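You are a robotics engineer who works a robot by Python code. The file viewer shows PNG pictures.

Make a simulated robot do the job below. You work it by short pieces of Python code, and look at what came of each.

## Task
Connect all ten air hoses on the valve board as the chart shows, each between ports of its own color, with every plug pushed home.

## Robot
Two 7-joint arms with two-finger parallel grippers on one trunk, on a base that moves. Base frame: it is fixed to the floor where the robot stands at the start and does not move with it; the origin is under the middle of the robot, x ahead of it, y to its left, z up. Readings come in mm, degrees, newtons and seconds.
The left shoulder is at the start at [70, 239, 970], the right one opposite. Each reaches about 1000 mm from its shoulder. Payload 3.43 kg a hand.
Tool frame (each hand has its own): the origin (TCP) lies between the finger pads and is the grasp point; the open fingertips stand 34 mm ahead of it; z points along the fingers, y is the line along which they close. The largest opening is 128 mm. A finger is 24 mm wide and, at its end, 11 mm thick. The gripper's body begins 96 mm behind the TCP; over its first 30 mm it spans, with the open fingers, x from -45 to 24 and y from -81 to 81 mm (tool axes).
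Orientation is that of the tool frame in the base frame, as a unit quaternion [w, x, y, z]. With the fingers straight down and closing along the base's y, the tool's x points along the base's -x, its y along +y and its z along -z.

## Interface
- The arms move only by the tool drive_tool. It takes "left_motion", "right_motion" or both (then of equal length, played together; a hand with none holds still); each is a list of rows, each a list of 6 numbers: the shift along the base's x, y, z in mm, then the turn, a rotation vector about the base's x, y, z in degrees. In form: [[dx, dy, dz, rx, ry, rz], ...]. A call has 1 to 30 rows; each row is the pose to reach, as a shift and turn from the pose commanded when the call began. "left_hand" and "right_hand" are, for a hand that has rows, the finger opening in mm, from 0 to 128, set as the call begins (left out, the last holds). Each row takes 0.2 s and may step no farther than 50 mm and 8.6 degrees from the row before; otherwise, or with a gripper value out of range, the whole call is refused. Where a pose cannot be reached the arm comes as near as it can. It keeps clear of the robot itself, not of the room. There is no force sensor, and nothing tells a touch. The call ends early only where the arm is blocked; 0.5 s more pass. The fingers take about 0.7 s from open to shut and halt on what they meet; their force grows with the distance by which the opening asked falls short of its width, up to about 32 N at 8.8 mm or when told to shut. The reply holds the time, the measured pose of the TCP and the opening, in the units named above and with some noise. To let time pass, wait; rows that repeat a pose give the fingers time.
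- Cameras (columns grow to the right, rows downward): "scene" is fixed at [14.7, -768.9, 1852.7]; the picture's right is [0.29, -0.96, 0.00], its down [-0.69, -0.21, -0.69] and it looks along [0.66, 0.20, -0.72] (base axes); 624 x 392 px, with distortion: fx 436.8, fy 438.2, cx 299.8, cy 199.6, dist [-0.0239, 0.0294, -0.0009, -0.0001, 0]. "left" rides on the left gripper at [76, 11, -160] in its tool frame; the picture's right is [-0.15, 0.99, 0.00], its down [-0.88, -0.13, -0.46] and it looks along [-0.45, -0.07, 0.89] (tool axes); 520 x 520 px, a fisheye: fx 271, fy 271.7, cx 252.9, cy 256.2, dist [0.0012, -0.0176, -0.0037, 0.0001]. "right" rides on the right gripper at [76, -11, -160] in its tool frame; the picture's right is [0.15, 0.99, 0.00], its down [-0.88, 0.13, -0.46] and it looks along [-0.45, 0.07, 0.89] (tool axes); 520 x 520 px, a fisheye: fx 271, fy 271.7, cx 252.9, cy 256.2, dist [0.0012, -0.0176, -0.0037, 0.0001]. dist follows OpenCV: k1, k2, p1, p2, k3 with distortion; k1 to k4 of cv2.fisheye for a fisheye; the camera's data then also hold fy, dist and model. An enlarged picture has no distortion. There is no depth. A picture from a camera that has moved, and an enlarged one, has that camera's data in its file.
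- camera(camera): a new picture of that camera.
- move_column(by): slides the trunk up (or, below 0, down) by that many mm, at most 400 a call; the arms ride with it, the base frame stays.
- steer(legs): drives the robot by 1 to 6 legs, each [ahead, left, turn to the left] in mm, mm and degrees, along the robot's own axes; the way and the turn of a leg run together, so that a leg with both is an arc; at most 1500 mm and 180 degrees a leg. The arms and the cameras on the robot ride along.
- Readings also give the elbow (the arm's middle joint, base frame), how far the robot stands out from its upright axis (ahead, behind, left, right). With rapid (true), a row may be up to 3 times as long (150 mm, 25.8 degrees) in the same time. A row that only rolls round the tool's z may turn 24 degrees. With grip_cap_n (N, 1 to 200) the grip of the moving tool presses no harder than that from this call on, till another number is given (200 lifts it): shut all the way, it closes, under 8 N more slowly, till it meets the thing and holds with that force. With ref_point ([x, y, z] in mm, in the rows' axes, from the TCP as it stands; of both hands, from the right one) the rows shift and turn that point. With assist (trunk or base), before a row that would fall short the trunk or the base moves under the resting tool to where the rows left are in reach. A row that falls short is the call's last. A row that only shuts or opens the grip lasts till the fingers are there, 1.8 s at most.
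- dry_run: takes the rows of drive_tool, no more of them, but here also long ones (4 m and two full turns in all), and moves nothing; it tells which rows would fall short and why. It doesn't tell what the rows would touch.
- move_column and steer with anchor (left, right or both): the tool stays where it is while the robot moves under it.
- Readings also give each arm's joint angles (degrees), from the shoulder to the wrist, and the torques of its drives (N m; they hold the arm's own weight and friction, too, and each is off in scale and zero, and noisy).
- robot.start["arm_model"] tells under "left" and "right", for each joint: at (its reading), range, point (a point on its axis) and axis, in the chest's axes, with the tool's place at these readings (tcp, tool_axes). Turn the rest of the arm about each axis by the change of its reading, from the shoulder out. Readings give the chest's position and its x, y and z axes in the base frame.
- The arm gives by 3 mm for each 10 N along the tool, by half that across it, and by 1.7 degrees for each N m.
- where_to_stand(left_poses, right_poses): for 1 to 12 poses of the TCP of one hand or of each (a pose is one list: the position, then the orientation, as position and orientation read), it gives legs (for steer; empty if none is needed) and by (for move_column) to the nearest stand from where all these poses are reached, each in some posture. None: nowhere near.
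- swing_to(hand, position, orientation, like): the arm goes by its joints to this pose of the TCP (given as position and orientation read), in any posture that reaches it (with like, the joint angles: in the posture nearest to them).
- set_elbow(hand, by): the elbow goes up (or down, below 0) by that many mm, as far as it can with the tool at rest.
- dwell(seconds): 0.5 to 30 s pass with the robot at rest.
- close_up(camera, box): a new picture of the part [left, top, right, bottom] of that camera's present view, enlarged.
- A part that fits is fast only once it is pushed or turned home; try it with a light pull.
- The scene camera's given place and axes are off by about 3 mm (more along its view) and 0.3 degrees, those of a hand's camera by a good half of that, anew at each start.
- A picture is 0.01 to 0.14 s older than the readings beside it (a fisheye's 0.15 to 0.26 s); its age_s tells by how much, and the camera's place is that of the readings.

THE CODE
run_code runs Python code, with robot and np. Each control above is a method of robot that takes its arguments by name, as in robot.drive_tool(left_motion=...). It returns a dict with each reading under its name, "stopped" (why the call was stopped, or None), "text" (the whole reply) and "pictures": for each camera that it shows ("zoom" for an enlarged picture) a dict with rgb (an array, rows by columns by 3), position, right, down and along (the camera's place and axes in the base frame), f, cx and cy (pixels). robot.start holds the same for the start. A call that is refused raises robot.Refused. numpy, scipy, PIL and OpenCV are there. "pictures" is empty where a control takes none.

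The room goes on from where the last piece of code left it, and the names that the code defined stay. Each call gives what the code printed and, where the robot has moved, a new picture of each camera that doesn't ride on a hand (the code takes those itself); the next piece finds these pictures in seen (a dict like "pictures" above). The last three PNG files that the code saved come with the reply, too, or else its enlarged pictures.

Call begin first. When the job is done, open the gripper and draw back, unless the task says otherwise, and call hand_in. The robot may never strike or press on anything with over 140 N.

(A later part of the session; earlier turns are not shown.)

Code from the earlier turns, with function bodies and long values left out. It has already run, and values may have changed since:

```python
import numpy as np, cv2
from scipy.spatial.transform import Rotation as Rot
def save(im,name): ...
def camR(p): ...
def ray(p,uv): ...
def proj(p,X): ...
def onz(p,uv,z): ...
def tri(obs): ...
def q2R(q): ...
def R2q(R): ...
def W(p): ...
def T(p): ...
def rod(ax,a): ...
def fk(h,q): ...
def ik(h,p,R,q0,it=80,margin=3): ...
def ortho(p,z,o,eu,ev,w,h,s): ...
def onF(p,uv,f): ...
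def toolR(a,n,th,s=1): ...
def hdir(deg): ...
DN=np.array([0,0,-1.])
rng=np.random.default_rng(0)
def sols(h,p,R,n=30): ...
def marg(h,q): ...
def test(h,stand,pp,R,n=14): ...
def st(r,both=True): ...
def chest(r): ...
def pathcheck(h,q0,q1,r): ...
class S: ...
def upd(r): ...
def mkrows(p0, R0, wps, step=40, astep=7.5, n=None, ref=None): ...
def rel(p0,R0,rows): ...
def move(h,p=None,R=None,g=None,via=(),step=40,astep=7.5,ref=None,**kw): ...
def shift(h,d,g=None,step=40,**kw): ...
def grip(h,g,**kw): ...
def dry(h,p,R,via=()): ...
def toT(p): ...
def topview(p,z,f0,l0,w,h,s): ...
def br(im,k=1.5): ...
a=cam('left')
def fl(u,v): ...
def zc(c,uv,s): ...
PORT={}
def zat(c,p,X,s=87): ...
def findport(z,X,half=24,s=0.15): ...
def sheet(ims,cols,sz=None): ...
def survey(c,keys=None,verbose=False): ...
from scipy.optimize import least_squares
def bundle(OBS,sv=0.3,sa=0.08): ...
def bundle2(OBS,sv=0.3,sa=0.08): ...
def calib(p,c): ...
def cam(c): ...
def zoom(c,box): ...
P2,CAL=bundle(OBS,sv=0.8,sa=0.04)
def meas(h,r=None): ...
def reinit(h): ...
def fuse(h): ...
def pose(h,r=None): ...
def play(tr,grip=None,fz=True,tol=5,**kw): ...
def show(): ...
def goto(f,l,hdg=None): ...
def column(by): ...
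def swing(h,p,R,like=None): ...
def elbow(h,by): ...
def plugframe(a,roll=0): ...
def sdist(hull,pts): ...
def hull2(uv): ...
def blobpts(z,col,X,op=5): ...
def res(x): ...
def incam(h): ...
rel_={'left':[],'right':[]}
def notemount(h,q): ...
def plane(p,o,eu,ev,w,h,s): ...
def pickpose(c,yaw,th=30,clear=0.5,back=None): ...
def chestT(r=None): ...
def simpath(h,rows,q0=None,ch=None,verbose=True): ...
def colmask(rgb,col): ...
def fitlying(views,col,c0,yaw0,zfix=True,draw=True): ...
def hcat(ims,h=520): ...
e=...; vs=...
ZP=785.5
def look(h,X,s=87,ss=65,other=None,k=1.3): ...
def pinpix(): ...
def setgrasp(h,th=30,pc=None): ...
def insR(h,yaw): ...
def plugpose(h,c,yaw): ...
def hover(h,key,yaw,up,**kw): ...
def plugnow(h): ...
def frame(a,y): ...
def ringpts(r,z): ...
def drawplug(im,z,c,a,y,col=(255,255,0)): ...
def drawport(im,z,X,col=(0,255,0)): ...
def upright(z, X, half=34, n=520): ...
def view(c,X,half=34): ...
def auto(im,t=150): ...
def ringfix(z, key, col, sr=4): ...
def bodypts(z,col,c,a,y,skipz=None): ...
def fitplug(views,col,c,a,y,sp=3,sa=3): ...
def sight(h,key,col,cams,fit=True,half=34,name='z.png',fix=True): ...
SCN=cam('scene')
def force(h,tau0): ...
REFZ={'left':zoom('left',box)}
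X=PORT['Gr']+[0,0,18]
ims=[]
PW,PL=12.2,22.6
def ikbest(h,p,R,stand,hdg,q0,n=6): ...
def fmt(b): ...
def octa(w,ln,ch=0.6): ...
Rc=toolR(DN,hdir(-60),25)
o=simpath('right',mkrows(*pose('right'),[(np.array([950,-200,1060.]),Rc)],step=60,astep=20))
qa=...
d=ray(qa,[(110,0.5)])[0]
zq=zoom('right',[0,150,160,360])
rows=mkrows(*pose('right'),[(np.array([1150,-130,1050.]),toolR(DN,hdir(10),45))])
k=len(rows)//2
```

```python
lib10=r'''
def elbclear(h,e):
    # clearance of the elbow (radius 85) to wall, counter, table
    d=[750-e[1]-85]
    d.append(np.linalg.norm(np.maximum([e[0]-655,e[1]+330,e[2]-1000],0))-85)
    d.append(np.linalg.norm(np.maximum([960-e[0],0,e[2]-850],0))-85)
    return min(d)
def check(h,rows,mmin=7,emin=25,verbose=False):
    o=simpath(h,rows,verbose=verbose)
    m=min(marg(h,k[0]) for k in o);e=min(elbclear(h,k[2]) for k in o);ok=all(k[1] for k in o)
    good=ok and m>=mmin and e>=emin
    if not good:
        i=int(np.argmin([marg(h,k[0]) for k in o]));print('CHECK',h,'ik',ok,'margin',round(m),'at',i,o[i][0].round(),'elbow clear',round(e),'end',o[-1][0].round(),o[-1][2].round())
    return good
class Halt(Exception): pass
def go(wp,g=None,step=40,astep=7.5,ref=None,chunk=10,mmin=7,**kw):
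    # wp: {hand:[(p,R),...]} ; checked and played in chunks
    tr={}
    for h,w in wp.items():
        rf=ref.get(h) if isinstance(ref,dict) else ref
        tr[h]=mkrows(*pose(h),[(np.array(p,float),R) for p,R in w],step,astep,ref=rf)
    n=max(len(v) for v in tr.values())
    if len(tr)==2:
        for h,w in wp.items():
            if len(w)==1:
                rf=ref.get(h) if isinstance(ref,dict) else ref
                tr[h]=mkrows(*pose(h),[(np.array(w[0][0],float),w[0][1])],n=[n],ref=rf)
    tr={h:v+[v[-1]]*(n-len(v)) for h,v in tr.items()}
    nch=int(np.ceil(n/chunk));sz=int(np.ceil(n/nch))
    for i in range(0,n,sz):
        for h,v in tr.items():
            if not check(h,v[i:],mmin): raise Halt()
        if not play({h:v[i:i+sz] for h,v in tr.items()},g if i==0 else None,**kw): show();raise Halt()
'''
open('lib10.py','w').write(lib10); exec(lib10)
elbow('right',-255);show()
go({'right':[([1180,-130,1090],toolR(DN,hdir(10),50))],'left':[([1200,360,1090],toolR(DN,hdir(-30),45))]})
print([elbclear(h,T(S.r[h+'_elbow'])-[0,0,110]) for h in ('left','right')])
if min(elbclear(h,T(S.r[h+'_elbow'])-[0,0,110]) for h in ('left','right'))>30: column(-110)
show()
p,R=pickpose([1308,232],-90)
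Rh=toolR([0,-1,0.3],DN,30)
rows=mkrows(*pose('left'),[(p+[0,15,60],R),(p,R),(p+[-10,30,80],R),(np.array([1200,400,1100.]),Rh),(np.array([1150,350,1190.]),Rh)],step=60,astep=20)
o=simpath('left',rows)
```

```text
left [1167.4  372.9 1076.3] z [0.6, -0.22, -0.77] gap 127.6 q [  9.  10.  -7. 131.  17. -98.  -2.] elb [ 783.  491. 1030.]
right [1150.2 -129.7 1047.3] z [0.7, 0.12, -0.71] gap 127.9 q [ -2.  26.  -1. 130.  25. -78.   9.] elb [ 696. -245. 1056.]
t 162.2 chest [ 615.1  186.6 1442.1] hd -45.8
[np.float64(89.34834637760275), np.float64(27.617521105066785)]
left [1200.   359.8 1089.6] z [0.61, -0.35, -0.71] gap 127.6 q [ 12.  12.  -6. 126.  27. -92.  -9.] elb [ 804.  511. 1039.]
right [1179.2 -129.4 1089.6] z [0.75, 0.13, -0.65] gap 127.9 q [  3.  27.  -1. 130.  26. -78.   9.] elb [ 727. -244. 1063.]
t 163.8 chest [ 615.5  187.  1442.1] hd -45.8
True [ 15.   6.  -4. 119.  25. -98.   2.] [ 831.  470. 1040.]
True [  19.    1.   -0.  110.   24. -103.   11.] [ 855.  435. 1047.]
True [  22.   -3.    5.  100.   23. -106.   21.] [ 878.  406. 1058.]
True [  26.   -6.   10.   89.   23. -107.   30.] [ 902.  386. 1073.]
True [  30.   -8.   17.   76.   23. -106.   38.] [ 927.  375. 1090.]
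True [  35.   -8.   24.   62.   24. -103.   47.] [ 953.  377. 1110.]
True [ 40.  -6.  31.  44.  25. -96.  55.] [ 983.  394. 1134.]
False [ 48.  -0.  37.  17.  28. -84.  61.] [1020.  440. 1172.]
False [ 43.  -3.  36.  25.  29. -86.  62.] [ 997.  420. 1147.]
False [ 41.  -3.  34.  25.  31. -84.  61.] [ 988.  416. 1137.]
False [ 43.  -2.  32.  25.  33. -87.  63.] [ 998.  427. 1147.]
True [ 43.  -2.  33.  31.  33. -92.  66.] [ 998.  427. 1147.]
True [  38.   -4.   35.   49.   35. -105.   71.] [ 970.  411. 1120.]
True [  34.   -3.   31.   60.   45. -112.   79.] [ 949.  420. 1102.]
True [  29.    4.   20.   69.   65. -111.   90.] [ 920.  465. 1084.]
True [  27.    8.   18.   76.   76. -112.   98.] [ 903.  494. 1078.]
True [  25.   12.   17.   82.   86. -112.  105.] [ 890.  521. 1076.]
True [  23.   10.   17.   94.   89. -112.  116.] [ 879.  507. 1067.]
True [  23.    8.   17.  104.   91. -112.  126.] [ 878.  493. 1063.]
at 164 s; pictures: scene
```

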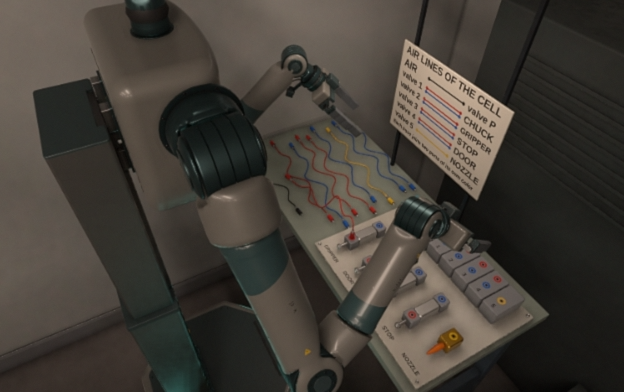

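```python
elbow('right',-35)
print([elbclear(h,T(S.r[h+'_elbow'])-[0,0,110]) for h in ('left','right')])
if min(elbclear(h,T(S.r[h+'_elbow'])-[0,0,110]) for h in ('left','right'))>40: column(-110)
show()
p,R=pickpose([1308,232],-90)
o=simpath('left',mkrows(*pose('left'),[(p+[0,15,60],R),(p,R),(p+[-10,30,80],R)],step=60,astep=20))
q1=o[-1][0]
for yaw,rollk in ((-45,0),(-45,45),(-45,90),(-20,60),(-20,90),(-60,90)):
    a=hdir(yaw);n=Rot.from_rotvec(a*np.radians(rollk)).apply(DN)
    Rh=toolR(a,n,30)
    for P in ([1250,350,1165],[1150,250,1165]):
        o=simpath('left',mkrows(p+[-10,30,80],R,[(np.array(P,float),Rh)],step=40,astep=10),q0=q1,verbose=False)
        print(yaw,rollk,n.round(2),P,all(k[1] for k in o),round(min(marg('left',k[0]) for k in o)),o[-1][0].round(),o[-1][2].round())
```

```text
[np.float64(89.58175281060113), np.float64(119.18830868872206)]
left [1199.9  361.7  980.4] z [0.61, -0.35, -0.71] gap 127.6 q [ 12.  12.  -5. 126.  27. -92.  -9.] elb [804. 509. 927.]
right [1180.5 -130.   979. ] z [0.75, 0.13, -0.65] gap 127.9 q [  4.  12.  10. 130.  24. -86.  -8.] elb [ 739. -145.  915.]
t 167.2 chest [ 615.   188.1 1331.4] hd -45.8
True [  17.    6.   -3.  120.   26. -101.    2.] [840. 470. 933.]
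True [  21.    1.    0.  112.   25. -107.   13.] [870. 434. 943.]
True [  25.   -3.    5.  104.   24. -112.   23.] [896. 405. 958.]
True [  29.   -2.    6.   94.   29. -112.   38.] [918. 410. 971.]
True [  32.   -4.   10.   84.   31. -112.   49.] [938. 398. 985.]
True [  35.   -6.   17.   74.   31. -111.   59.] [ 957.  386. 1001.]
True [  38.   -8.   24.   63.   32. -109.   68.] [ 973.  381. 1016.]
True [  41.   -8.   31.   53.   32. -105.   78.] [ 986.  382. 1028.]
True [  41.   -7.   31.   47.   32. -100.   75.] [ 988.  389. 1029.]
True [ 42.  -6.  31.  39.  32. -95.  71.] [ 994.  398. 1034.]
True [  40.   -7.   31.   51.   33. -103.   76.] [ 982.  386. 1024.]
True [  40.   -8.   32.   60.   33. -110.   81.] [ 979.  380. 1022.]
-45 0 [ 0.  0. -1.] [1250, 350, 1165] True 3 [  34.   -3.   15.  123.   40. -112.  152.] [951. 408. 995.]
-45 0 [ 0.  0. -1.] [1150, 250, 1165] False 3 [  26.   -5.   -3.  141.   34. -112.  169.] [901. 386. 962.]
-45 45 [ 0.5  0.5 -0.7] [1250, 350, 1165] True 3 [ 27. -20.  18. 134.  16. -98.  97.] [896. 289. 984.]
-45 45 [ 0.5  0.5 -0.7] [1150, 250, 1165] False 3 [ 14. -20.  -8. 141.   2. -92. 112.] [814. 275. 951.]
-45 90 [ 0.7  0.7 -0. ] [1250, 350, 1165] True 3 [ 12. -20.  13. 133.  25. -62.  54.] [800. 288. 942.]
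-45 90 [ 0.7  0.7 -0. ] [1150, 250, 1165] False 3 [ -5. -20. -13. 141.   3. -50.  67.] [679. 275. 930.]
-20 60 [ 0.3  0.8 -0.5] [1250, 350, 1165] True 3 [ 16. -20.  -5. 134. -22. -73. 110.] [825. 277. 954.]
-20 60 [ 0.3  0.8 -0.5] [1150, 250, 1165] True 3 [  5. -20. -32. 141. -45. -78. 123.] [746. 264. 939.]
-20 90 [ 0.3  0.9 -0. ] [1250, 350, 1165] True 3 [  8. -20.  -7. 130. -27. -47.  89.] [769. 277. 938.]
-20 90 [ 0.3  0.9 -0. ] [1150, 250, 1165] True 3 [ -5. -20. -32. 136. -55. -51. 107.] [677. 265. 934.]
-60 90 [ 0.9  0.5 -0. ] [1250, 350, 1165] True 3 [ 19. -20.  25. 129.  44. -79.  44.] [846. 293. 957.]
-60 90 [ 0.9  0.5 -0. ] [1150, 250, 1165] False 3 [  0. -20.   2. 141.  33. -66.  53.] [720. 282. 929.]
at 167 s; pictures: scene
```

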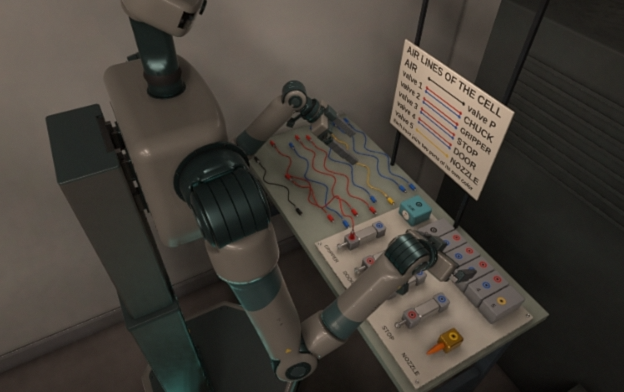

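```python
lib11=r'''
def manifold(h,p,R,stand=None,hdg=0,q0=None):
    if stand is None: c,C=chestT()
    else: C=Rot.from_euler('z',hdg,degrees=True).as_matrix();c=np.array(stand,float)
    pp=C.T@(np.array(p,float)-c);RR=C.T@R;q0=np.array(S.r[h+'_joint angles'] if q0 is None else q0,float)
    for i in range(8):
        q,ok=ik(h,pp,RR,q0+(rng.normal(0,25,7) if i else 0),it=60,margin=1)
        if ok and q[5]*q0[5]>0: break
    else: return []
    out=[]
    for sg in (1,-1):
        qq=q.copy();prev=None;lst=[]
        for k in range(70):
            t,Rr,P,A=fk(h,qq);J=np.r_[np.cross(A,t-P).T,300*A.T];nv=np.linalg.svd(J)[2][-1]
            nv=nv*(sg*np.sign(nv[2]) if prev is None else np.sign(nv@prev));prev=nv
            lst.append((qq.copy(),C@P[3]+c,marg(h,qq)))
            q2,ok=ik(h,pp,RR,qq+nv*5,it=8,margin=0.5)
            if not ok or np.linalg.norm(q2-qq)<2: break
            qq=q2
        out=lst[::-1] if sg==1 else out+lst[1:]
    return out
def bestq(h,p,R,stand=None,hdg=0,q0=None,emin=40):
    M=[m for m in manifold(h,p,R,stand,hdg,q0) if elbclear(h,m[1])>emin]
    if not M: return None
    return max(M,key=lambda m:min(m[2],25)-0.002*m[1][2])
def fq(b): return 'none' if b is None else f'm={b[2]:.0f} q={b[0].round()} elb={b[1].round()}'
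'''
open('lib11.py','w').write(lib11); exec(lib11)
for zt in (1330,1380):
    print('pick',zt,fq(bestq('left',p,R,[615,188,zt])),'|',fq(bestq('left',p+[0,15,60],R,[615,188,zt])))
for yaw,rollk in ((-90,0),(-45,0),(-45,45),(-45,90),(-20,90),(-70,60)):
    a=hdir(yaw);n=Rot.from_rotvec(a*np.radians(rollk)).apply(DN);Rh=toolR(a,n,30)
    for P in ([1200,400,1290],[1150,250,1290]):
        print(yaw,rollk,P,fq(bestq('left',P,Rh,[600,188,1450])))
for key in ('N','Sb','Sr','5','Cb'):
    for stand in ([615,60,1450],[615,60,1350],[615,120,1350]):
        for yaw in (-30,-70):
            pp,RR=plugpose('left',PORT[key]+[0,0,12],yaw)
            print(key,stand,yaw,fq(bestq('left',pp,RR,stand)))
```

```text
pick 1330 m=26 q=[ 41.   3.  -1.  37.  63. -86.  79.] elb=[ 986.  450. 1027.] | m=25 q=[ 38.   7.  -6.  52.  69. -90.  91.] elb=[ 971.  475. 1016.]
pick 1380 none | m=26 q=[ 40.   3.   2.  40.  61. -88.  80.] elb=[ 983.  454. 1074.]
-90 0 [1200, 400, 1290] m=9 q=[  42.   27.   -3.   96.   96. -106.  134.] elb=[ 945.  624. 1187.]
-90 0 [1150, 250, 1290] m=23 q=[ 43.  27. -24. 113.  92. -85. 149.] elb=[ 951.  614. 1186.]
-45 0 [1200, 400, 1290] m=9 q=[  30.   11.   12.  127.   55. -106.  163.] elb=[ 907.  519. 1105.]
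-45 0 [1150, 250, 1290] m=3 q=[  28.   -7.   -2.  139.   33. -112.  167.] elb=[ 894.  377. 1089.]
-45 45 [1200, 400, 1290] m=5 q=[ 22.   4.   9. 139.  30. -94. 121.] elb=[ 857.  466. 1066.]
-45 45 [1150, 250, 1290] none
-45 90 [1200, 400, 1290] m=6 q=[  8.   1.   6. 138.  25. -58.  77.] elb=[ 757.  442. 1030.]
-45 90 [1150, 250, 1290] m=2 q=[  5.  -1. -26. 142. -13. -58.  98.] elb=[ 734.  408. 1026.]
-20 90 [1200, 400, 1290] m=6 q=[  7.  -3. -12. 138. -27. -58. 104.] elb=[ 755.  403. 1030.]
-20 90 [1150, 250, 1290] m=10 q=[  9.  -6. -42. 134. -57. -70. 120.] elb=[ 758.  363. 1035.]
-70 60 [1200, 400, 1290] m=16 q=[ 22.   8.  17. 128.  59. -90.  92.] elb=[ 853.  499. 1069.]
-70 60 [1150, 250, 1290] m=4 q=[ 17.  -2.  -4. 140.  38. -87. 102.] elb=[ 825.  415. 1051.]
N [615, 60, 1450] -30 m=3 q=[ 41. -20. -90.  56.  16. -62.  59.] elb=[ 941.  125. 1155.]
N [615, 60, 1450] -70 m=10 q=[ 47. -13. -90.  57.  45. -46.   7.] elb=[ 982.  173. 1170.]
N [615, 60, 1350] -30 m=6 q=[ 50. -17. -90.  72.  23. -75.  63.] elb=[ 987.  143. 1092.]
N [615, 60, 1350] -70 m=13 q=[ 54. -10. -89.  73.  47. -58.  16.] elb=[1022.  198. 1108.]
N [615, 120, 1350] -30 none
N [615, 120, 1350] -70 m=4 q=[ 55. -19. -89.  60.  49. -54.  13.] elb=[1006.  192. 1124.]
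Sb [615, 60, 1450] -30 m=17 q=[ 45.  -6. -91.  69.  21. -62.  59.] elb=[ 983.  222. 1154.]
Sb [615, 60, 1450] -70 m=22 q=[ 49.  -1. -89.  66.  50. -46.   2.] elb=[1007.  262. 1171.]
Sb [615, 60, 1350] -30 m=19 q=[ 54.  -4. -91.  84.  28. -73.  63.] elb=[1025.  239. 1099.]
Sb [615, 60, 1350] -70 m=25 q=[ 53.   2. -82.  80.  49. -60.   7.] elb=[1027.  285. 1094.]
Sb [615, 120, 1350] -30 m=11 q=[ 53. -12. -90.  73.  28. -71.  61.] elb=[1013.  237. 1106.]
Sb [615, 120, 1350] -70 m=17 q=[ 58.  -6. -90.  71.  54. -53.  11.] elb=[1042.  285. 1128.]
Sr [615, 60, 1450] -30 m=19 q=[ 36.  -4. -90.  84.  10. -73.  63.] elb=[ 933.  239. 1107.]
Sr [615, 60, 1450] -70 m=25 q=[ 33.   2. -76.  84.  30. -61.   4.] elb=[ 923.  284. 1095.]
Sr [615, 60, 1350] -30 m=19 q=[ 45.  -4. -91.  97.  18. -85.  67.] elb=[ 985.  241. 1051.]
Sr [615, 60, 1350] -70 m=25 q=[ 36.   2. -71.  97.  32. -75.   8.] elb=[ 944.  286. 1009.]
Sr [615, 120, 1350] -30 m=11 q=[ 43. -12. -88.  87.  16. -84.  64.] elb=[ 966.  242. 1051.]
Sr [615, 120, 1350] -70 m=20 q=[ 52.  -3. -91.  88.  40. -63.  24.] elb=[1018.  303. 1088.]
5 [615, 60, 1450] -30 none
5 [615, 60, 1450] -70 none
5 [615, 60, 1350] -30 none
5 [615, 60, 1350] -70 none
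5 [615, 120, 1350] -30 none
5 [615, 120, 1350] -70 none
Cb [615, 60, 1450] -30 m=26 q=[ 27.   3. -63.  84.   8. -69.  34.] elb=[ 889.  292. 1074.]
Cb [615, 60, 1450] -70 m=26 q=[ 26.   3. -48.  78.  34. -67. -26.] elb=[ 892.  298. 1075.]
Cb [615, 60, 1350] -30 m=26 q=[ 30.   3. -59.  97.  11. -84.  33.] elb=[911. 292. 986.]
Cb [615, 60, 1350] -70 m=26 q=[ 28.   3. -44.  92.  33. -82. -21.] elb=[907. 297. 984.]
Cb [615, 120, 1350] -30 m=24 q=[ 52.   1. -88.  89.  26. -75.  61.] elb=[1021.  336. 1087.]
Cb [615, 120, 1350] -70 m=26 q=[ 39.   3. -62.  85.  40. -72.  -7.] elb=[ 966.  352. 1028.]
at 167 s; pictures: none, as the robot has not moved
```

```python
def holdR(yaw,rollk):
    a=hdir(yaw);return toolR(a,Rot.from_rotvec(a*np.radians(rollk)).apply(DN),30)
def tune(h,p=None,R=None,verbose=True):
    # set the elbow to the best place for the present pose
    b=bestq(h,*pose(h));e=T(S.r[h+'_elbow'])
    if b is not None and abs(b[1][2]-e[2])>6: elbow(h,float(b[1][2]-e[2]))
    if verbose: print('tune',h,fq(b),'->',np.array(S.r[h+'_joint angles']).round(),T(S.r[h+'_elbow']).round())
go({'left':[([1270,320,930],toolR(DN,hdir(-60),55)@Rot.from_euler('z',60,degrees=True).as_matrix())]},g={'left':26});show()
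tune('left')
p,R=pickpose([1308,232],-90)
o=simpath('left',mkrows(*pose('left'),[(p+[0,15,45],R),(p,R),(p+[0,20,80],R),(np.array([1290,320,1000.]),holdR(-80,20)),(np.array([1280,300,1210.]),holdR(-70,60))],step=60,astep=20))
```

```text
left [1269.2  318.   929.3] z [0.41, -0.71, -0.57] gap 25.8 q [ 24.  29. -25.  98.  68. -60. -97.] elb [866. 624. 997.]
right [1180.5 -128.6  979.1] z [0.75, 0.13, -0.65] gap 127.9 q [  4.  12.  10. 130.  24. -86.  -8.] elb [ 738. -145.  919.]
t 171.5 chest [ 615.5  187.7 1330.9] hd -45.8
tune left m=27 q=[  20.    4.    6.   97.   50.  -88. -114.] elb=[861. 457. 939.] -> [  19.    8.    1.   98.   54.  -84. -111.] [856. 484. 941.]
True [  19.   10.   -1.   93.   60.  -78. -133.] [858. 502. 944.]
True [  21.   12.   -4.   87.   68.  -75. -156.] [866. 514. 950.]
False [  23.   29.  -26.   83.   85.  -56. -169.] [864. 624. 992.]
False [  39.   51.  -66.   89.   93.  -26. -169.] [ 887.  738. 1111.]
True [  81.   25. -143.   65.   42.   46. -109.] [1076.  585. 1240.]
True [  79.   22. -143.   57.   35.   50. -120.] [1080.  563. 1226.]
True [  77.   19. -142.   50.   28.   53. -132.] [1084.  541. 1214.]
True [  70.   14. -142.   39.   29.   57. -131.] [1074.  508. 1165.]
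True [  77.   18. -142.   50.   29.   53. -132.] [1084.  537. 1209.]
True [  82.   21. -143.   57.   28.   51. -131.] [1087.  559. 1249.]
True [  88.   28. -140.   72.   30.   39. -139.] [1074.  607. 1290.]
True [  91.   35. -137.   83.   31.   29. -147.] [1053.  652. 1314.]
True [  93.   42. -131.   93.   32.   19. -154.] [1024.  694. 1325.]
True [  93.   48. -122.  103.   31.    6. -163.] [ 998.  724. 1327.]
True [  89.   52. -110.  111.   28.   -7. -169.] [ 975.  746. 1314.]
True [  87.   54. -101.  117.   21.  -17. -169.] [ 964.  755. 1307.]
True [  86.   55.  -96.  122.   14.  -26. -169.] [ 962.  757. 1310.]
at 173 s; pictures: scene
```

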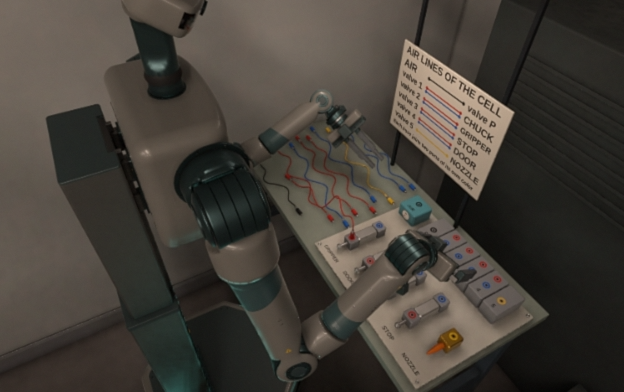

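```python
p0,R0=pose('left')
rz=lambda d:Rot.from_euler('z',d,degrees=True).as_matrix()
go({'left':[(p0,R0@rz(-90)),(p0,R0@rz(-180))]});show()
tune('left')
o=simpath('left',mkrows(*pose('left'),[(p+[0,15,45],R),(p,R),(p+[0,20,80],R),(np.array([1290,320,1000.]),holdR(-80,20)),(np.array([1280,300,1210.]),holdR(-70,60))],step=60,astep=20))
```

```text
CHECK left ik True margin 3 at 20 [  29.  -20.   37.   97.   24. -107.   18.] elbow clear 45 end [  29.  -20.   37.   97.   24. -107.   40.] [905. 297. 985.]
Traceback (most recent call last):
  File "code53", line 4, in <module>
    go({'left':[(p0,R0@rz(-90)),(p0,R0@rz(-180))]});show()
    ~~^^^^^^^^^^^^^^^^^^^^^^^^^^^^^^^^^^^^^^^^^^^^^
Halt
at 173 s; pictures: none, as the robot has not moved
```

```python
o=simpath('left',mkrows(p0,R0,[(p0,R0@rz(-80))]),verbose=False);print('pred',o[-1])
go({'left':[(p0,R0@rz(-80))]},chunk=15);show()
tune('left')
o=simpath('left',mkrows(*pose('left'),[(p0,R0@rz(-170))]),verbose=False);print('pred',o[-1])
go({'left':[(p0,R0@rz(-170))]},chunk=15);show()
tune('left')
o=simpath('left',mkrows(*pose('left'),[(p+[0,15,45],R),(p,R),(p+[0,20,80],R),(np.array([1290,320,1000.]),holdR(-80,20)),(np.array([1280,300,1210.]),holdR(-70,60))],step=60,astep=20))
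```

```text
pred (array([ 21.8,  -6.5,  17.7,  97.4,  40.6, -96.9, -43.2]), True, array([872.9, 387.2, 946.2]))
left [1268.8  319.1  929.7] z [0.41, -0.71, -0.57] gap 25.8 q [ 22.  -7.  18.  98.  41. -97. -44.] elb [874. 385. 948.]
right [1180.5 -129.3  978.9] z [0.75, 0.13, -0.65] gap 127.9 q [  4.  12.  10. 130.  24. -86.  -8.] elb [ 740. -149.  916.]
t 176.0 chest [ 615.6  187.8 1331.2] hd -45.8
tune left m=25 q=[ 20.   2.   7.  97.  49. -89. -35.] elb=[862. 447. 940.] -> [ 21.  -2.  13.  98.  45. -94. -39.] [863. 417. 940.]
pred (array([  27.9,  -18.6,   34.4,   97.3,   26.1, -106.2,   32.4]), True, array([900.8, 305.8, 980. ]))
CHECK left ik True margin 4 at 12 [  28.  -19.   34.   97.   26. -106.   32.] elbow clear 45 end [  28.  -19.   34.   97.   26. -106.   32.] [901. 306. 980.]
Traceback (most recent call last):
  File "code54", line 6, in <module>
    go({'left':[(p0,R0@rz(-170))]},chunk=15);show()
    ~~^^^^^^^^^^^^^^^^^^^^^^^^^^^^^^^^^^^^^^
Halt
at 177 s; pictures: scene
```

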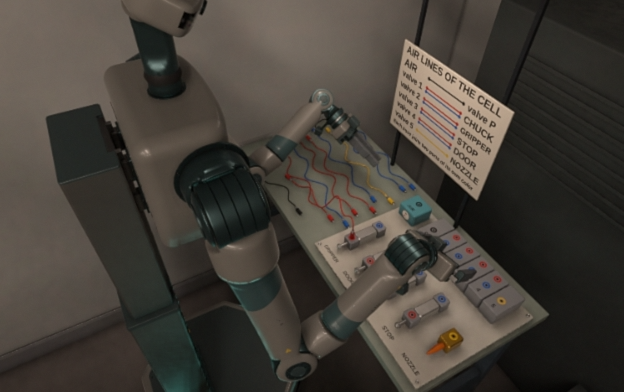

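```python
def swingq(h,q,dev=60):
    c,C=chestT();q0=np.array(S.r[h+'_joint angles']);p,R,_,_=fk(h,q);pa=C@fk(h,q0)[0]+c;pb=C@p+c
    dv=0;ec=1e9;zm=1e9
    for s in np.linspace(0,1,15):
        t,_,P,_=fk(h,q0*(1-s)+q*s);t=C@t+c;u=pb-pa;k=np.clip((t-pa)@u/max(u@u,1e-6),0,1);dv=max(dv,np.linalg.norm(t-pa-k*u));ec=min(ec,elbclear(h,C@P[3]+c));zm=min(zm,t[2])
    if dv>dev or ec<30: print('swing refused by me: dev',dv,'elbow',ec,'zmin',zm);raise Halt()
    return pb,C@R
def swingto(h,p,R,q=None,dev=60):
    q=bestq(h,p,R)[0] if q is None else q
    swingq(h,q,dev);swing(h,p,R,like=q)
    e=np.abs(np.array(S.r[h+'_joint angles'])-q).max()
    if e>8: print('posture differs',q.round(),np.array(S.r[h+'_joint angles']).round())
    S.cmd[h]=(np.array(p,float),R);S.n[h]=2
pre=p+[0,25,75]
b=bestq('left',pre,R);print(fq(b))
swingto('left',pre,R,b[0]);show()
o=simpath('left',mkrows(*pose('left'),[(p+[0,15,45],R),(p,R),(p+[0,20,80],R),(np.array([1290,320,1000.]),holdR(-80,20)),(np.array([1280,300,1210.]),holdR(-70,60))],step=60,astep=20))
```

```text
m=26 q=[ 38.  10.  -9.  56.  74. -89.  94.] elb=[ 970.  495. 1016.]
left [1308.6  282.   881.4] z [0.0, -0.87, -0.5] gap 25.8 q [ 37.  10.  -9.  57.  73. -89.  94.] elb [ 968.  492. 1014.]
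right [1180.5 -129.   979.1] z [0.75, 0.13, -0.65] gap 127.9 q [  4.  12.  10. 130.  24. -86.  -8.] elb [ 739. -147.  920.]
t 180.5 chest [ 615.3  187.8 1331.5] hd -45.8
True [ 38.   9.  -9.  50.  72. -87.  89.] [ 973.  483. 1017.]
True [ 40.   6. -10.  39.  72. -82.  81.] [ 985.  465. 1026.]
True [ 38.   8.  -9.  49.  72. -86.  88.] [ 974.  479. 1017.]
True [ 38.  10.  -9.  57.  73. -89.  95.] [ 970.  491. 1016.]
True [ 33.  12.  -7.  72.  72. -88.  99.] [942. 507. 996.]
True [ 30.  13.  -5.  83.  71. -86. 103.] [921. 521. 984.]
True [ 27.  15.  -3.  93.  69. -83. 105.] [905. 532. 977.]
True [ 27.  15.  -3. 102.  65. -81. 107.] [903. 533. 976.]
True [ 27.  15.  -4. 111.  60. -79. 108.] [907. 532. 978.]
True [ 29.  15.  -5. 117.  54. -77. 108.] [917. 530. 984.]
True [ 31.  14.  -6. 122.  49. -76. 107.] [932. 526. 993.]
at 181 s; pictures: scene
```

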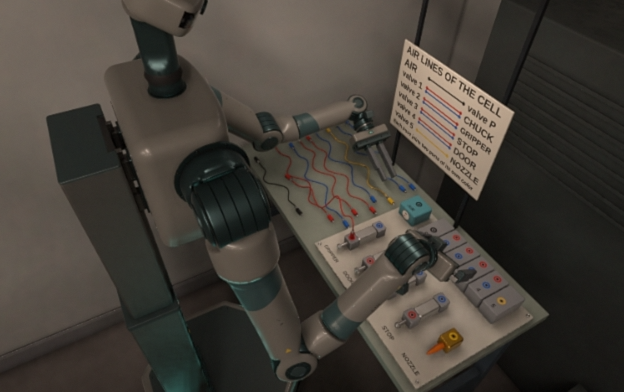

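```python
lib12=r'''
def cam(c):
    q=calib(toT(robot.camera(camera=c)['pictures'][c]),c)
    if c!='scene':
        p,R=meas(c);v=np.r_[(q['position']-p)@R,Rot.from_matrix(R.T@camR(q)).as_rotvec()]
        if not rel_[c] or np.linalg.norm(v[:3]-rel_[c][-1][:3])>0.3: rel_[c].append(v)
    return q
def mount(h):
    v=np.array(rel_[h]);R=Rot.from_rotvec(v[:,3:]).mean().as_matrix()
    return np.array([76,11 if h=='left' else -11,-160.])+R@CAL[h][:3],R
def rebase(z,h):
    # the picture with the camera's place taken from the commanded tool pose
    p,R=pose(h);t,M=mount(h);q=dict(z);q['position']=p+R@t;q['right'],q['down'],q['along']=(R@M).T;return q
def findlying(h,col,c0,yaw0,zc=None,scene=True):
    c0=np.array([c0[0],c0[1],ZP]);q=rebase(cam(h),h);z=rebase(zat(h,q,c0,87),h)
    x,e,ims=fitlying([z],col,c0,yaw0)
    for it in range(1):
        (c,a,y),pts=fitplug([z],col,x[:3],hdir(x[3]),np.cross(DN,hdir(x[3])),sp=np.array([3,3,0.02]),sa=0.02)
    im=auto(z['rgb']);drawplug(im,z,c,a,y)
    for u in pts[0]: cv2.circle(im,(int(u[0]),int(u[1])),1,(0,255,255),-1)
    ims=[br(q['rgb'],1.3),im]
    if scene:
        v=view('scene',c,45);im=auto(v['rgb']);drawplug(im,v,c,a,y);ims.append(im)
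    save(hcat(ims),'z.png');yaw=np.degrees(np.arctan2(a[1],a[0]));print('plug',c,round(yaw,1),'first fit',x,round(e,2))
    return c,yaw
'''
open('lib12.py','w').write(lib12); exec(lib12)
go({'left':[(p+[0,15,40],R)]})
c,yaw=findlying('left','y',[1308,232],-90)
print(len(rel_['left']),mount('left')[0],np.mean(rel_['left'],0)[:3])
```

```text
plug [1299.6  217.1  785.5] 155.3 first fit [1299.8  217.5  785.5 -204.7] 2.9
2 [  75.7   11.1 -157.5] [  74.9   11.3 -157.7]
at 181 s; pictures: scene, z.png
```

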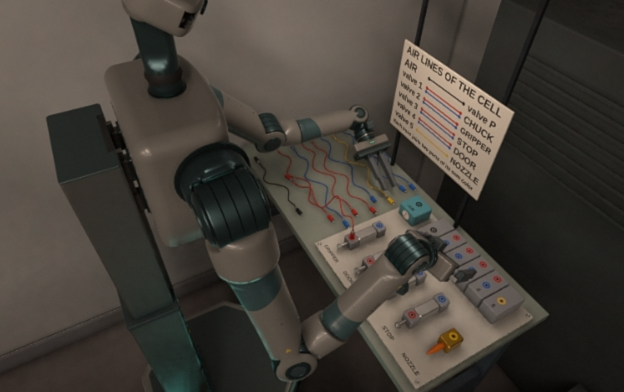

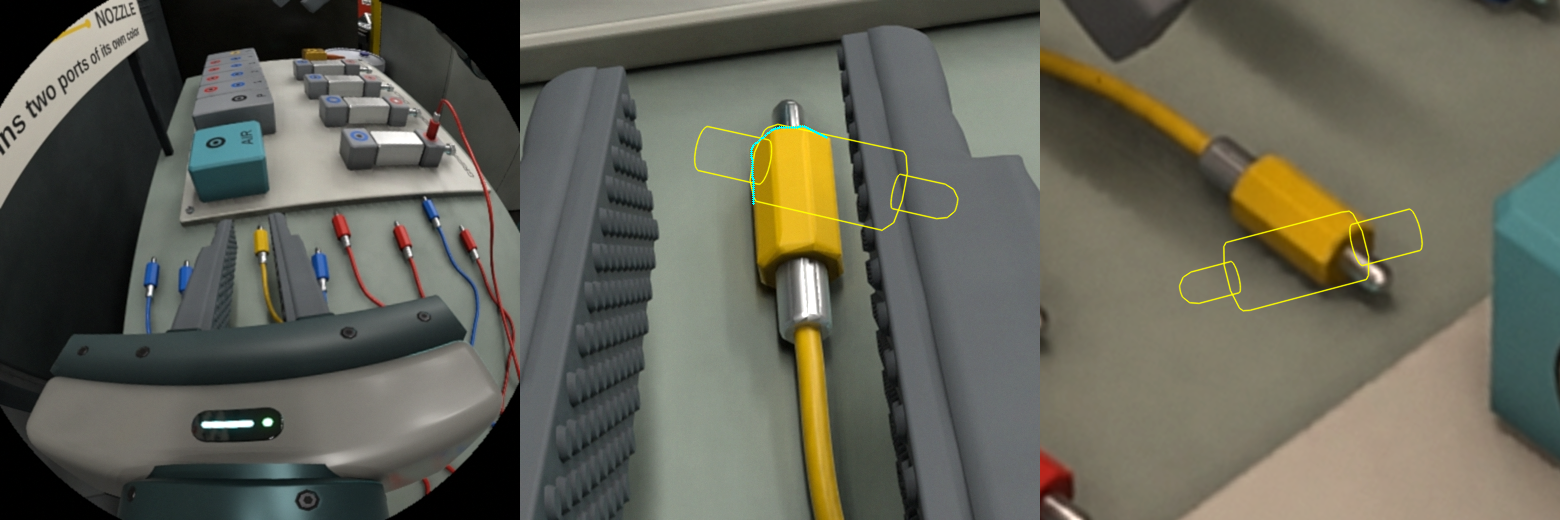

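```python
lib13=r'''
def blobcen(z,col,X,mm=6.5):
    pxmm=z['f']/np.linalg.norm(X-z['position']);k=int(mm*pxmm)|1
    m=cv2.morphologyEx(colmask(z['rgb'],col).astype(np.uint8),cv2.MORPH_CLOSE,np.ones((5,5),np.uint8))
    m=cv2.morphologyEx(m,cv2.MORPH_OPEN,cv2.getStructuringElement(cv2.MORPH_ELLIPSE,(k,k)))
    n,lab,stt,cen=cv2.connectedComponentsWithStats(m);uv=proj(z,X)[0]
    if n<2: return None
    i=1+np.argmin(np.linalg.norm(cen[1:]-uv,axis=1));return cen[i]
def findlying(h,col,c0,yaw0,scene=True,zp=None,init=True):
    zp=ZP if zp is None else zp
    c0=np.array([c0[0],c0[1],zp]);q=rebase(cam(h),h);z=rebase(zat(h,q,c0,87),h)
    c=c0;a=hdir(yaw0)
    if init: c=onz(z,blobcen(z,col,c0),zp+1)[0]-a*0.7;c[2]=zp
    y=np.cross(DN,a)
    for it in range(3):
        (c,a,y),pts=fitplug([z],col,c,a,y,sp=np.array([3,3,0.02]),sa=0.02,sy=6)
    im=auto(z['rgb']);drawplug(im,z,c,a,y)
    for u in pts[0]: cv2.circle(im,(int(u[0]),int(u[1])),1,(0,255,255),-1)
    ims=[br(q['rgb'],1.3),im]
    if scene:
        v=view('scene',c,45);im=auto(v['rgb']);drawplug(im,v,c,a,y);ims.append(im)
    save(hcat(ims),'z.png');yaw=np.degrees(np.arctan2(a[1],a[0]));print('plug',c,round(yaw,1))
    return c,yaw
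def fitplug(views,col,c,a,y,sp=3,sa=3,sy=1.0):
    c=np.array(c,float);Fm=frame(a,y);x=np.zeros(5)
    def unpack(x):
        Rr=Rot.from_rotvec(np.radians(Fm[:,0]*x[3]+Fm[:,1]*x[4])).as_matrix();return c+x[:3],Rr@Fm[:,2],Rr@Fm[:,1]
    for it,scale in enumerate((0.8,0.3,0.2)):
        pts=[bodypts(z,col,*unpack(x)) for z in views]
        def res(x):
            cc,aa,yy=unpack(x);M=octa(PW,PL)@frame(aa,yy).T+cc;out=[]
            for z,p in zip(views,pts):
                if len(p):
                    e=(sdist(hull2(proj(z,M)),p)+0.0)/(z['f']/np.linalg.norm(cc-z['position']))/scale
                    out.append(np.sign(e)*np.sqrt(np.log1p(e*e))*0.4)
            return np.concatenate(out+[x[:3]/sp,[x[3]/sy,x[4]/sa]])
        x=least_squares(res,x+1e-3).x
    return unpack(x),pts
'''
open('lib13.py','w').write(lib13); exec(lib13)
c,yaw=findlying('left','y',[1308,232],-90)
```

```text
plug [1305.   222.7  785.5] -93.4
at 181 s; pictures: z.png
```

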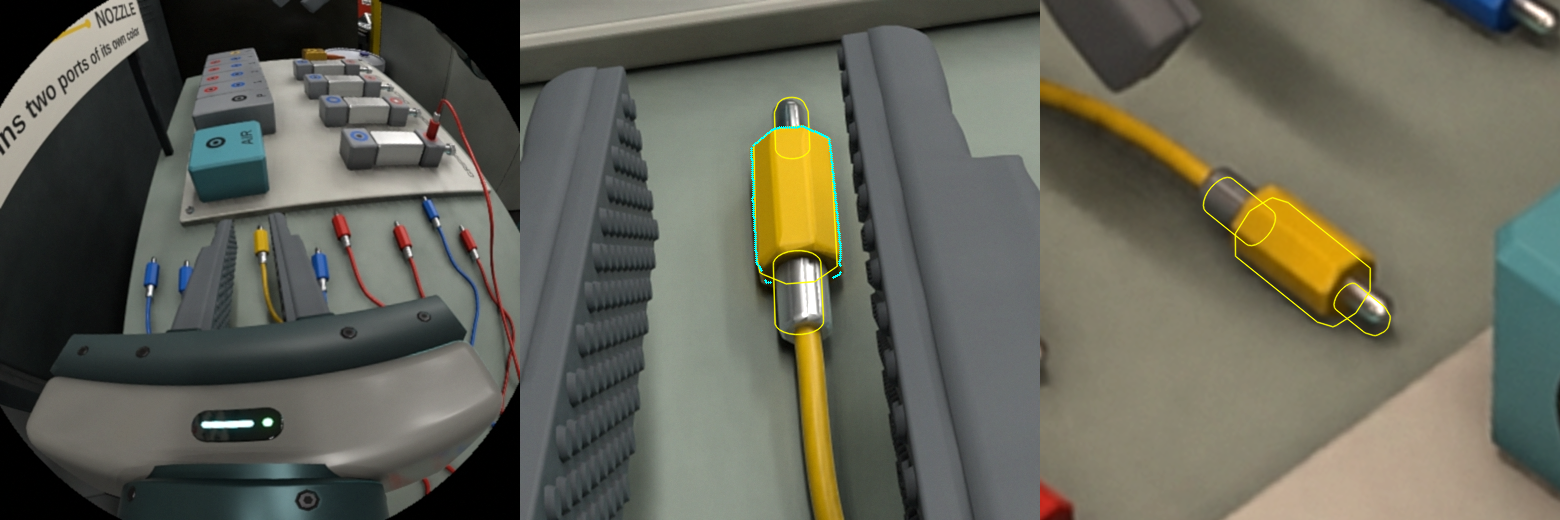

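```python
PW,PL=12.6,23.4
box=[210,190,300,280]
BOX={'left':box}
def pick(h,c,yaw,th=30,zt=None,dz=0):
    p,R=pickpose(c,yaw,th,clear=0.0);p=p+[0,0,dz]
    go({h:[(p+[0,0,14],R)]});go({h:[(p,R)]},step=6,fz=False)
    g=grip(h,0);S.grip=(p,R);setgrasp(h,th,R.T@(np.array([c[0],c[1],ZP+dz])-p))
    go({h:[(p+[0,0,20],R)]},step=10,fz=False)
    print('gap',S.r[h+'_finger_gap'],'pc',S.pc[h]);return zoom(h,BOX[h])
z1=pick('left',[1305.3,222.9],-91)
save(hcat([auto(REFZ['left']['rgb']),auto(z1['rgb'])]),'z.png');show()
```

```text
gap 12.2 pc [-5.6  0.  32. ]
left [1305.7  248.5  828.1] z [-0.02, -0.87, -0.5] gap 12.2 q [ 38.   6. -10.  46.  71. -85.  85.] elb [ 975.  468. 1020.]
right [1180.4 -129.2  979. ] z [0.75, 0.13, -0.65] gap 127.9 q [  4.  12.  10. 130.  24. -86.  -8.] elb [ 739. -147.  920.]
t 184.8 chest [ 615.3  187.6 1331.5] hd -45.8
at 185 s; pictures: scene, z.png
```

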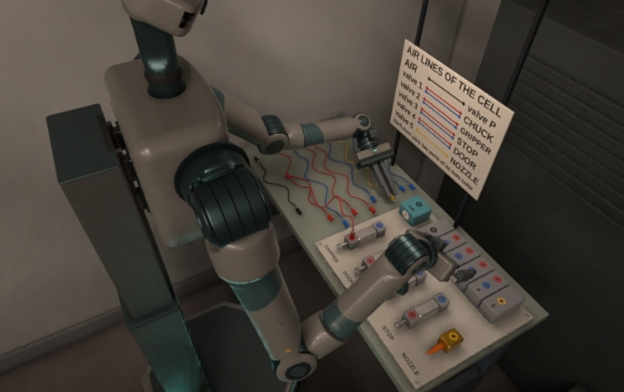

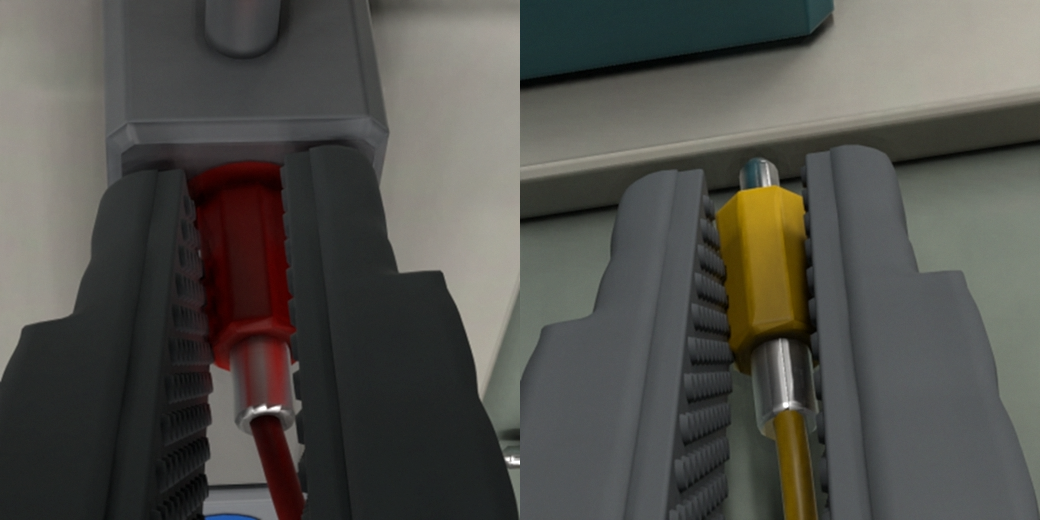

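```python
R=pose('left')[1]
go({'left':[([1305,290,890],R),([1295,350,1000],holdR(-85,10))]},step=30)
s1=zat('scene',SCN,[1250,450,900],150)
go({'left':[([1290,340,1150],holdR(-75,45))]},step=25)
s2=zat('scene',SCN,[1250,450,950],150)
go({'left':[([1285,310,1210],holdR(-70,60))]},step=25)
s3=zat('scene',SCN,[1250,400,950],150);show()
save(np.vstack([np.hstack([br(s1['rgb']),br(s2['rgb'])]),np.hstack([br(s3['rgb']),br(s3['rgb'])*0])]),'z.png')
```

```text
left [1285.2  308.8 1212.5] z [0.71, -0.66, -0.25] gap 12.1 q [ 32.  14.  -4. 122.  50. -77. 106.] elb [935. 521. 994.]
right [1180.5 -128.9  979. ] z [0.75, 0.13, -0.65] gap 127.9 q [  4.  12.  10. 130.  24. -86.  -8.] elb [ 739. -147.  920.]
t 190.6 chest [ 615.3  188.8 1332. ] hd -45.8
at 191 s; pictures: scene, z.png
```

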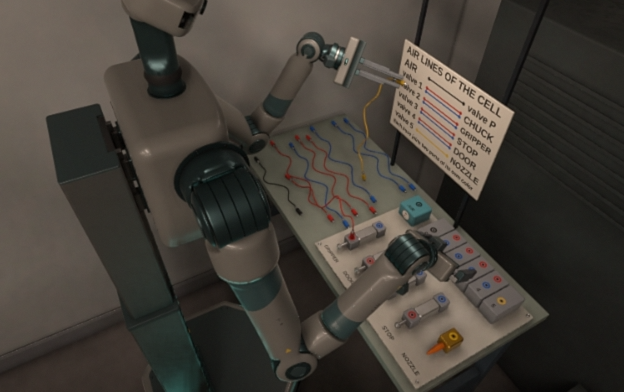

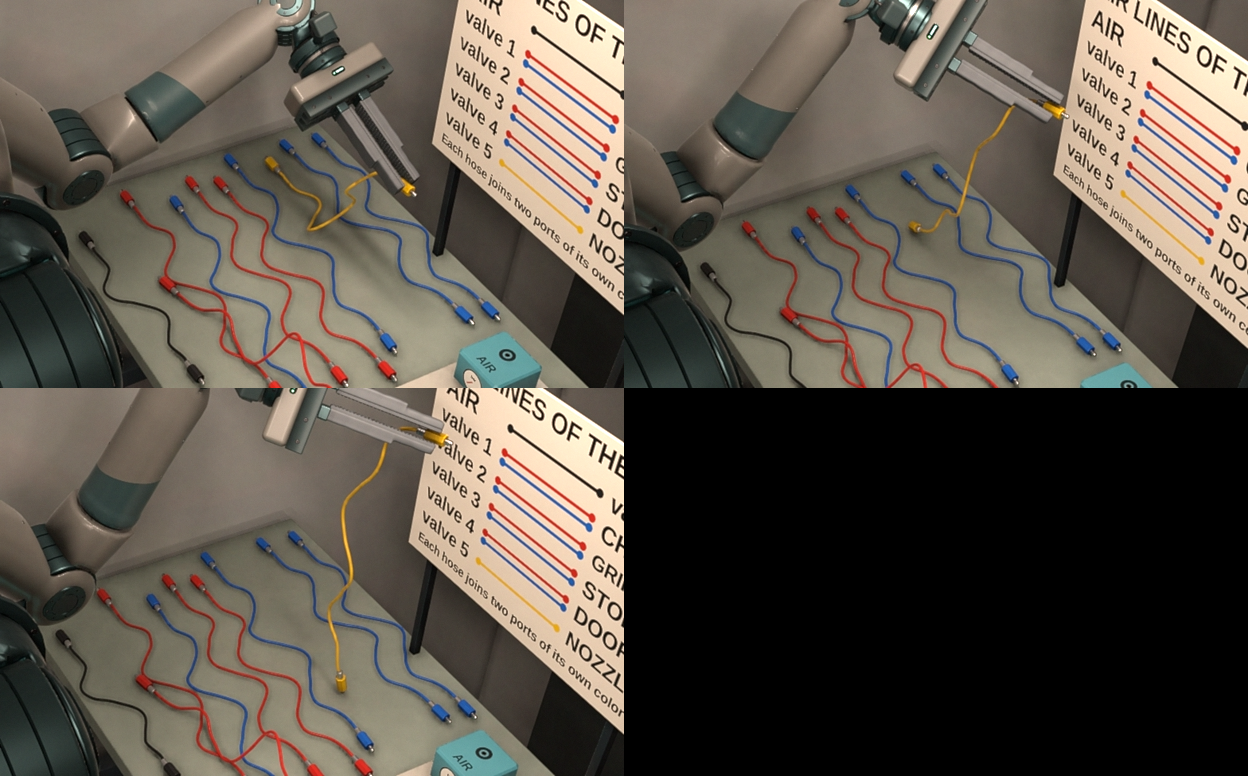

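```python
column(118)
go({'left':[([1270,220,1330],holdR(-75,55))]},step=15)
Rr=toolR(DN,hdir(45),30)
o=simpath('right',mkrows(*pose('right'),[(np.array([1200,170,990.]),Rr)],step=80,astep=20))
go({'right':[([1200,170,990],Rr)]},g={'right':50});show()
upd(robot.dwell(seconds=2))
q=cam('right');s=zat('scene',SCN,[1280,260,900],64);upd(robot.dwell(seconds=0.5));s2=zat('scene',SCN,[1280,260,900],64)
save(hcat([br(q['rgb'][::-1,::-1],1.2),br(s['rgb']),br(s2['rgb'])],388),'z.png')
```

```text
True [  6.   9.   1. 127.  21. -88. -10.] [ 756. -124. 1033.]
True [  9.   7.  -8. 122.  19. -90. -13.] [ 778.  -99. 1034.]
True [ 13.   3. -16. 114.  17. -92. -15.] [ 806.  -70. 1039.]
True [ 17.  -1. -22. 105.  17. -92. -18.] [ 836.  -36. 1050.]
left [1268.4  219.9 1331.6] z [0.62, -0.73, -0.29] gap 12.1 q [ 35.   7. -11. 122.  46. -81. 112.] elb [ 953.  469. 1118.]
right [1201.   169.1  991.9] z [0.35, 0.36, -0.87] gap 50.4 q [ 17.  -1. -22. 105.  17. -93. -18.] elb [ 835.  -35. 1052.]
t 198.1 chest [ 616.5  189.3 1450.1] hd -45.8
at 201 s; pictures: scene, z.png
```

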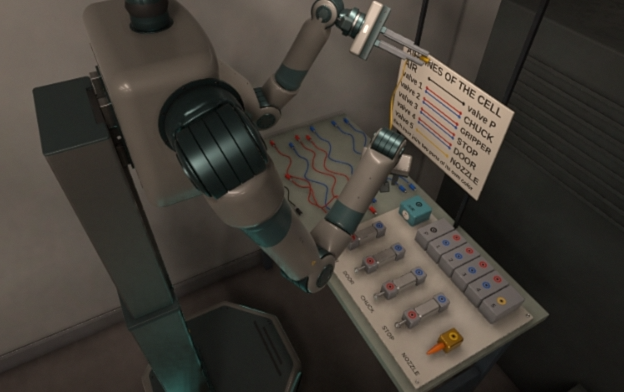

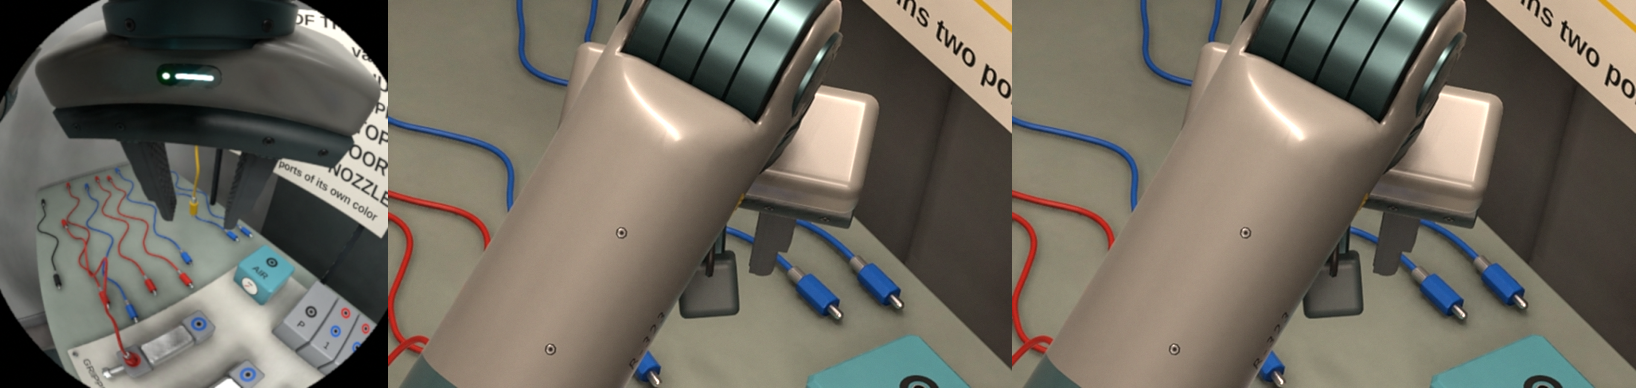

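```python
q=cam('right');uv=blobcen(zoom('right',[200,180,310,290]),'y',np.array([1285,270,900.]),mm=6)
X0=np.array([1285,265,900.])
zA=zat('right',q,X0,100);cA=blobcen(zA,'y',X0);print(cA)
for i in range(2):
    upd(robot.dwell(seconds=0.6));zA=zat('right',q,X0,100);cA=blobcen(zA,'y',X0);print(cA)
go({'right':[([1190,250,950],toolR(DN,hdir(5),35))]});show()
q=cam('right');zB=zat('right',q,X0,100);cB=blobcen(zB,'y',X0)
X,e=tri([(zA,cA),(zB,cB)]);print(X,e)
vs=[upright(zA,X,34),upright(zB,X,34),view('scene',X,34)]
c,a,y=X,DN.copy(),np.array([0,1.,0])
for it in range(3): (c,a,y),pts=fitplug(vs[:2],'y',c,a,y,sp=5,sa=8,sy=8)
ims=[]
for v in vs:
    im=auto(v['rgb']);drawplug(im,v,c,a,y,(0,0,255));ims.append(im)
save(hcat(ims),'z.png');print(c,np.degrees(a))
```

```text
[298.5 224.9]
[298.5 224.8]
[298.4 224.9]
CHECK right ik True margin 4 at 5 [  7. -19. -26.  96. -25. -77.  18.] elbow clear 156 end [  7. -19. -26.  96. -25. -77.  18.] [ 759.  101. 1056.]
Traceback (most recent call last):
  File "code61", line 7, in <module>
    go({'right':[([1190,250,950],toolR(DN,hdir(5),35))]});show()
    ~~^^^^^^^^^^^^^^^^^^^^^^^^^^^^^^^^^^^^^^^^^^^^^^^^^^^
Halt
at 202 s; pictures: scene, 470_zoom.png, 472_zoom.png, 474_zoom.png
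```

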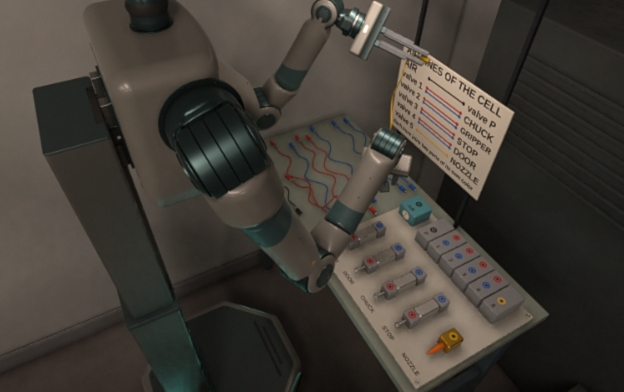

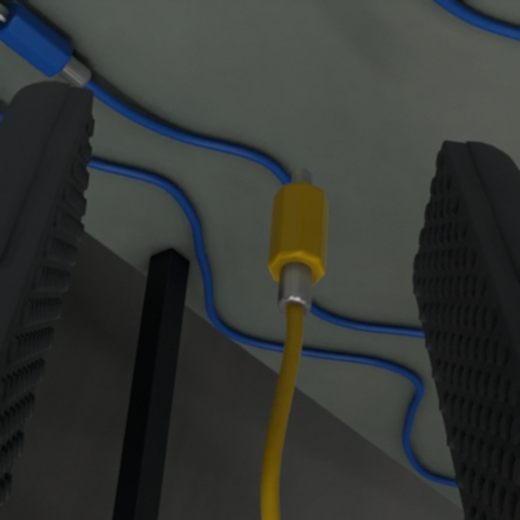

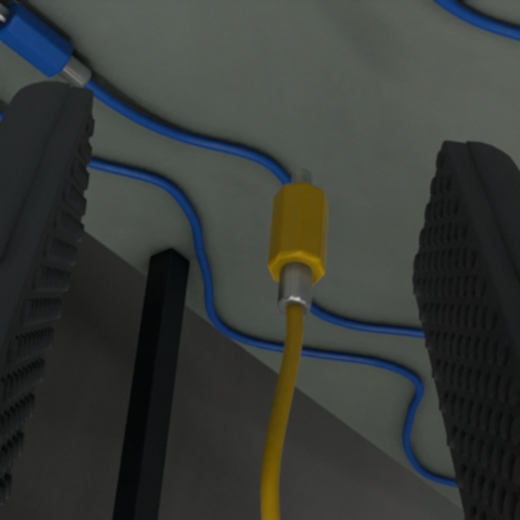

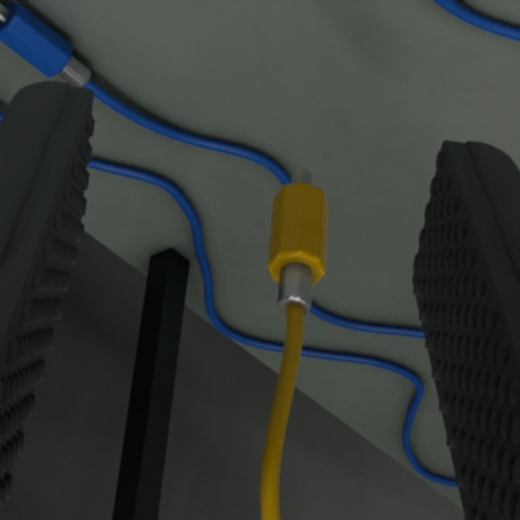

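```python
for P,hr in (([1270,130,1330],(-80,50)),([1270,100,1330],(-80,50)),([1270,100,1330],(-90,40)),([1290,100,1330],(-70,60))):
    o=simpath('left',mkrows(*pose('left'),[(np.array(P,float),holdR(*hr))]),verbose=False);print(P,hr,o[-1][0].round(),o[-1][2].round(),marg('left',o[-1][0]))
for P,yaw in (([1180,150,960],0),([1260,150,920],0),([1260,180,920],5)):
    o=simpath('right',mkrows(*pose('right'),[(np.array(P,float),toolR(DN,hdir(yaw),30))]),verbose=False);print(P,o[-1][0].round(),o[-1][2].round(),fq(bestq('right',P,toolR(DN,hdir(yaw),30))))
```

```text
[1270, 130, 1330] (-80, 50) [ 38.  -0. -17. 115.  43. -81. 114.] [ 974.  412. 1131.] 22.501469986958945
[1270, 100, 1330] (-80, 50) [ 38.  -3. -20. 113.  40. -80. 115.] [ 975.  390. 1133.] 19.776452238058287
[1270, 100, 1330] (-90, 40) [ 43.  -2. -17. 105.  55. -85. 115.] [1002.  401. 1159.] 21.093198418967436
[1290, 100, 1330] (-70, 60) [ 35.  -5. -23. 115.  23. -73. 113.] [ 956.  372. 1120.] 17.607993247003243
[1180, 150, 960] [  7. -13. -20. 106. -19. -88.  15.] [ 762.   54. 1042.] m=26 q=[ 41.  20. -74. 106.  16. -89.  74.] elb=[ 955. -170. 1143.]
[1260, 150, 920] [ 16. -13. -16.  88. -16. -78.  16.] [ 824.   54. 1059.] m=26 q=[ 24.   3. -38.  88.  -2. -81.  38.] elb=[ 876.  -52. 1068.]
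[1260, 180, 920] [ 16. -14. -18.  86. -15. -77.  13.] [ 828.   60. 1063.] m=26 q=[ 26.   3. -43.  86.   2. -80.  38.] elb=[ 892.  -53. 1077.]
at 202 s; pictures: none, as the robot has not moved
```

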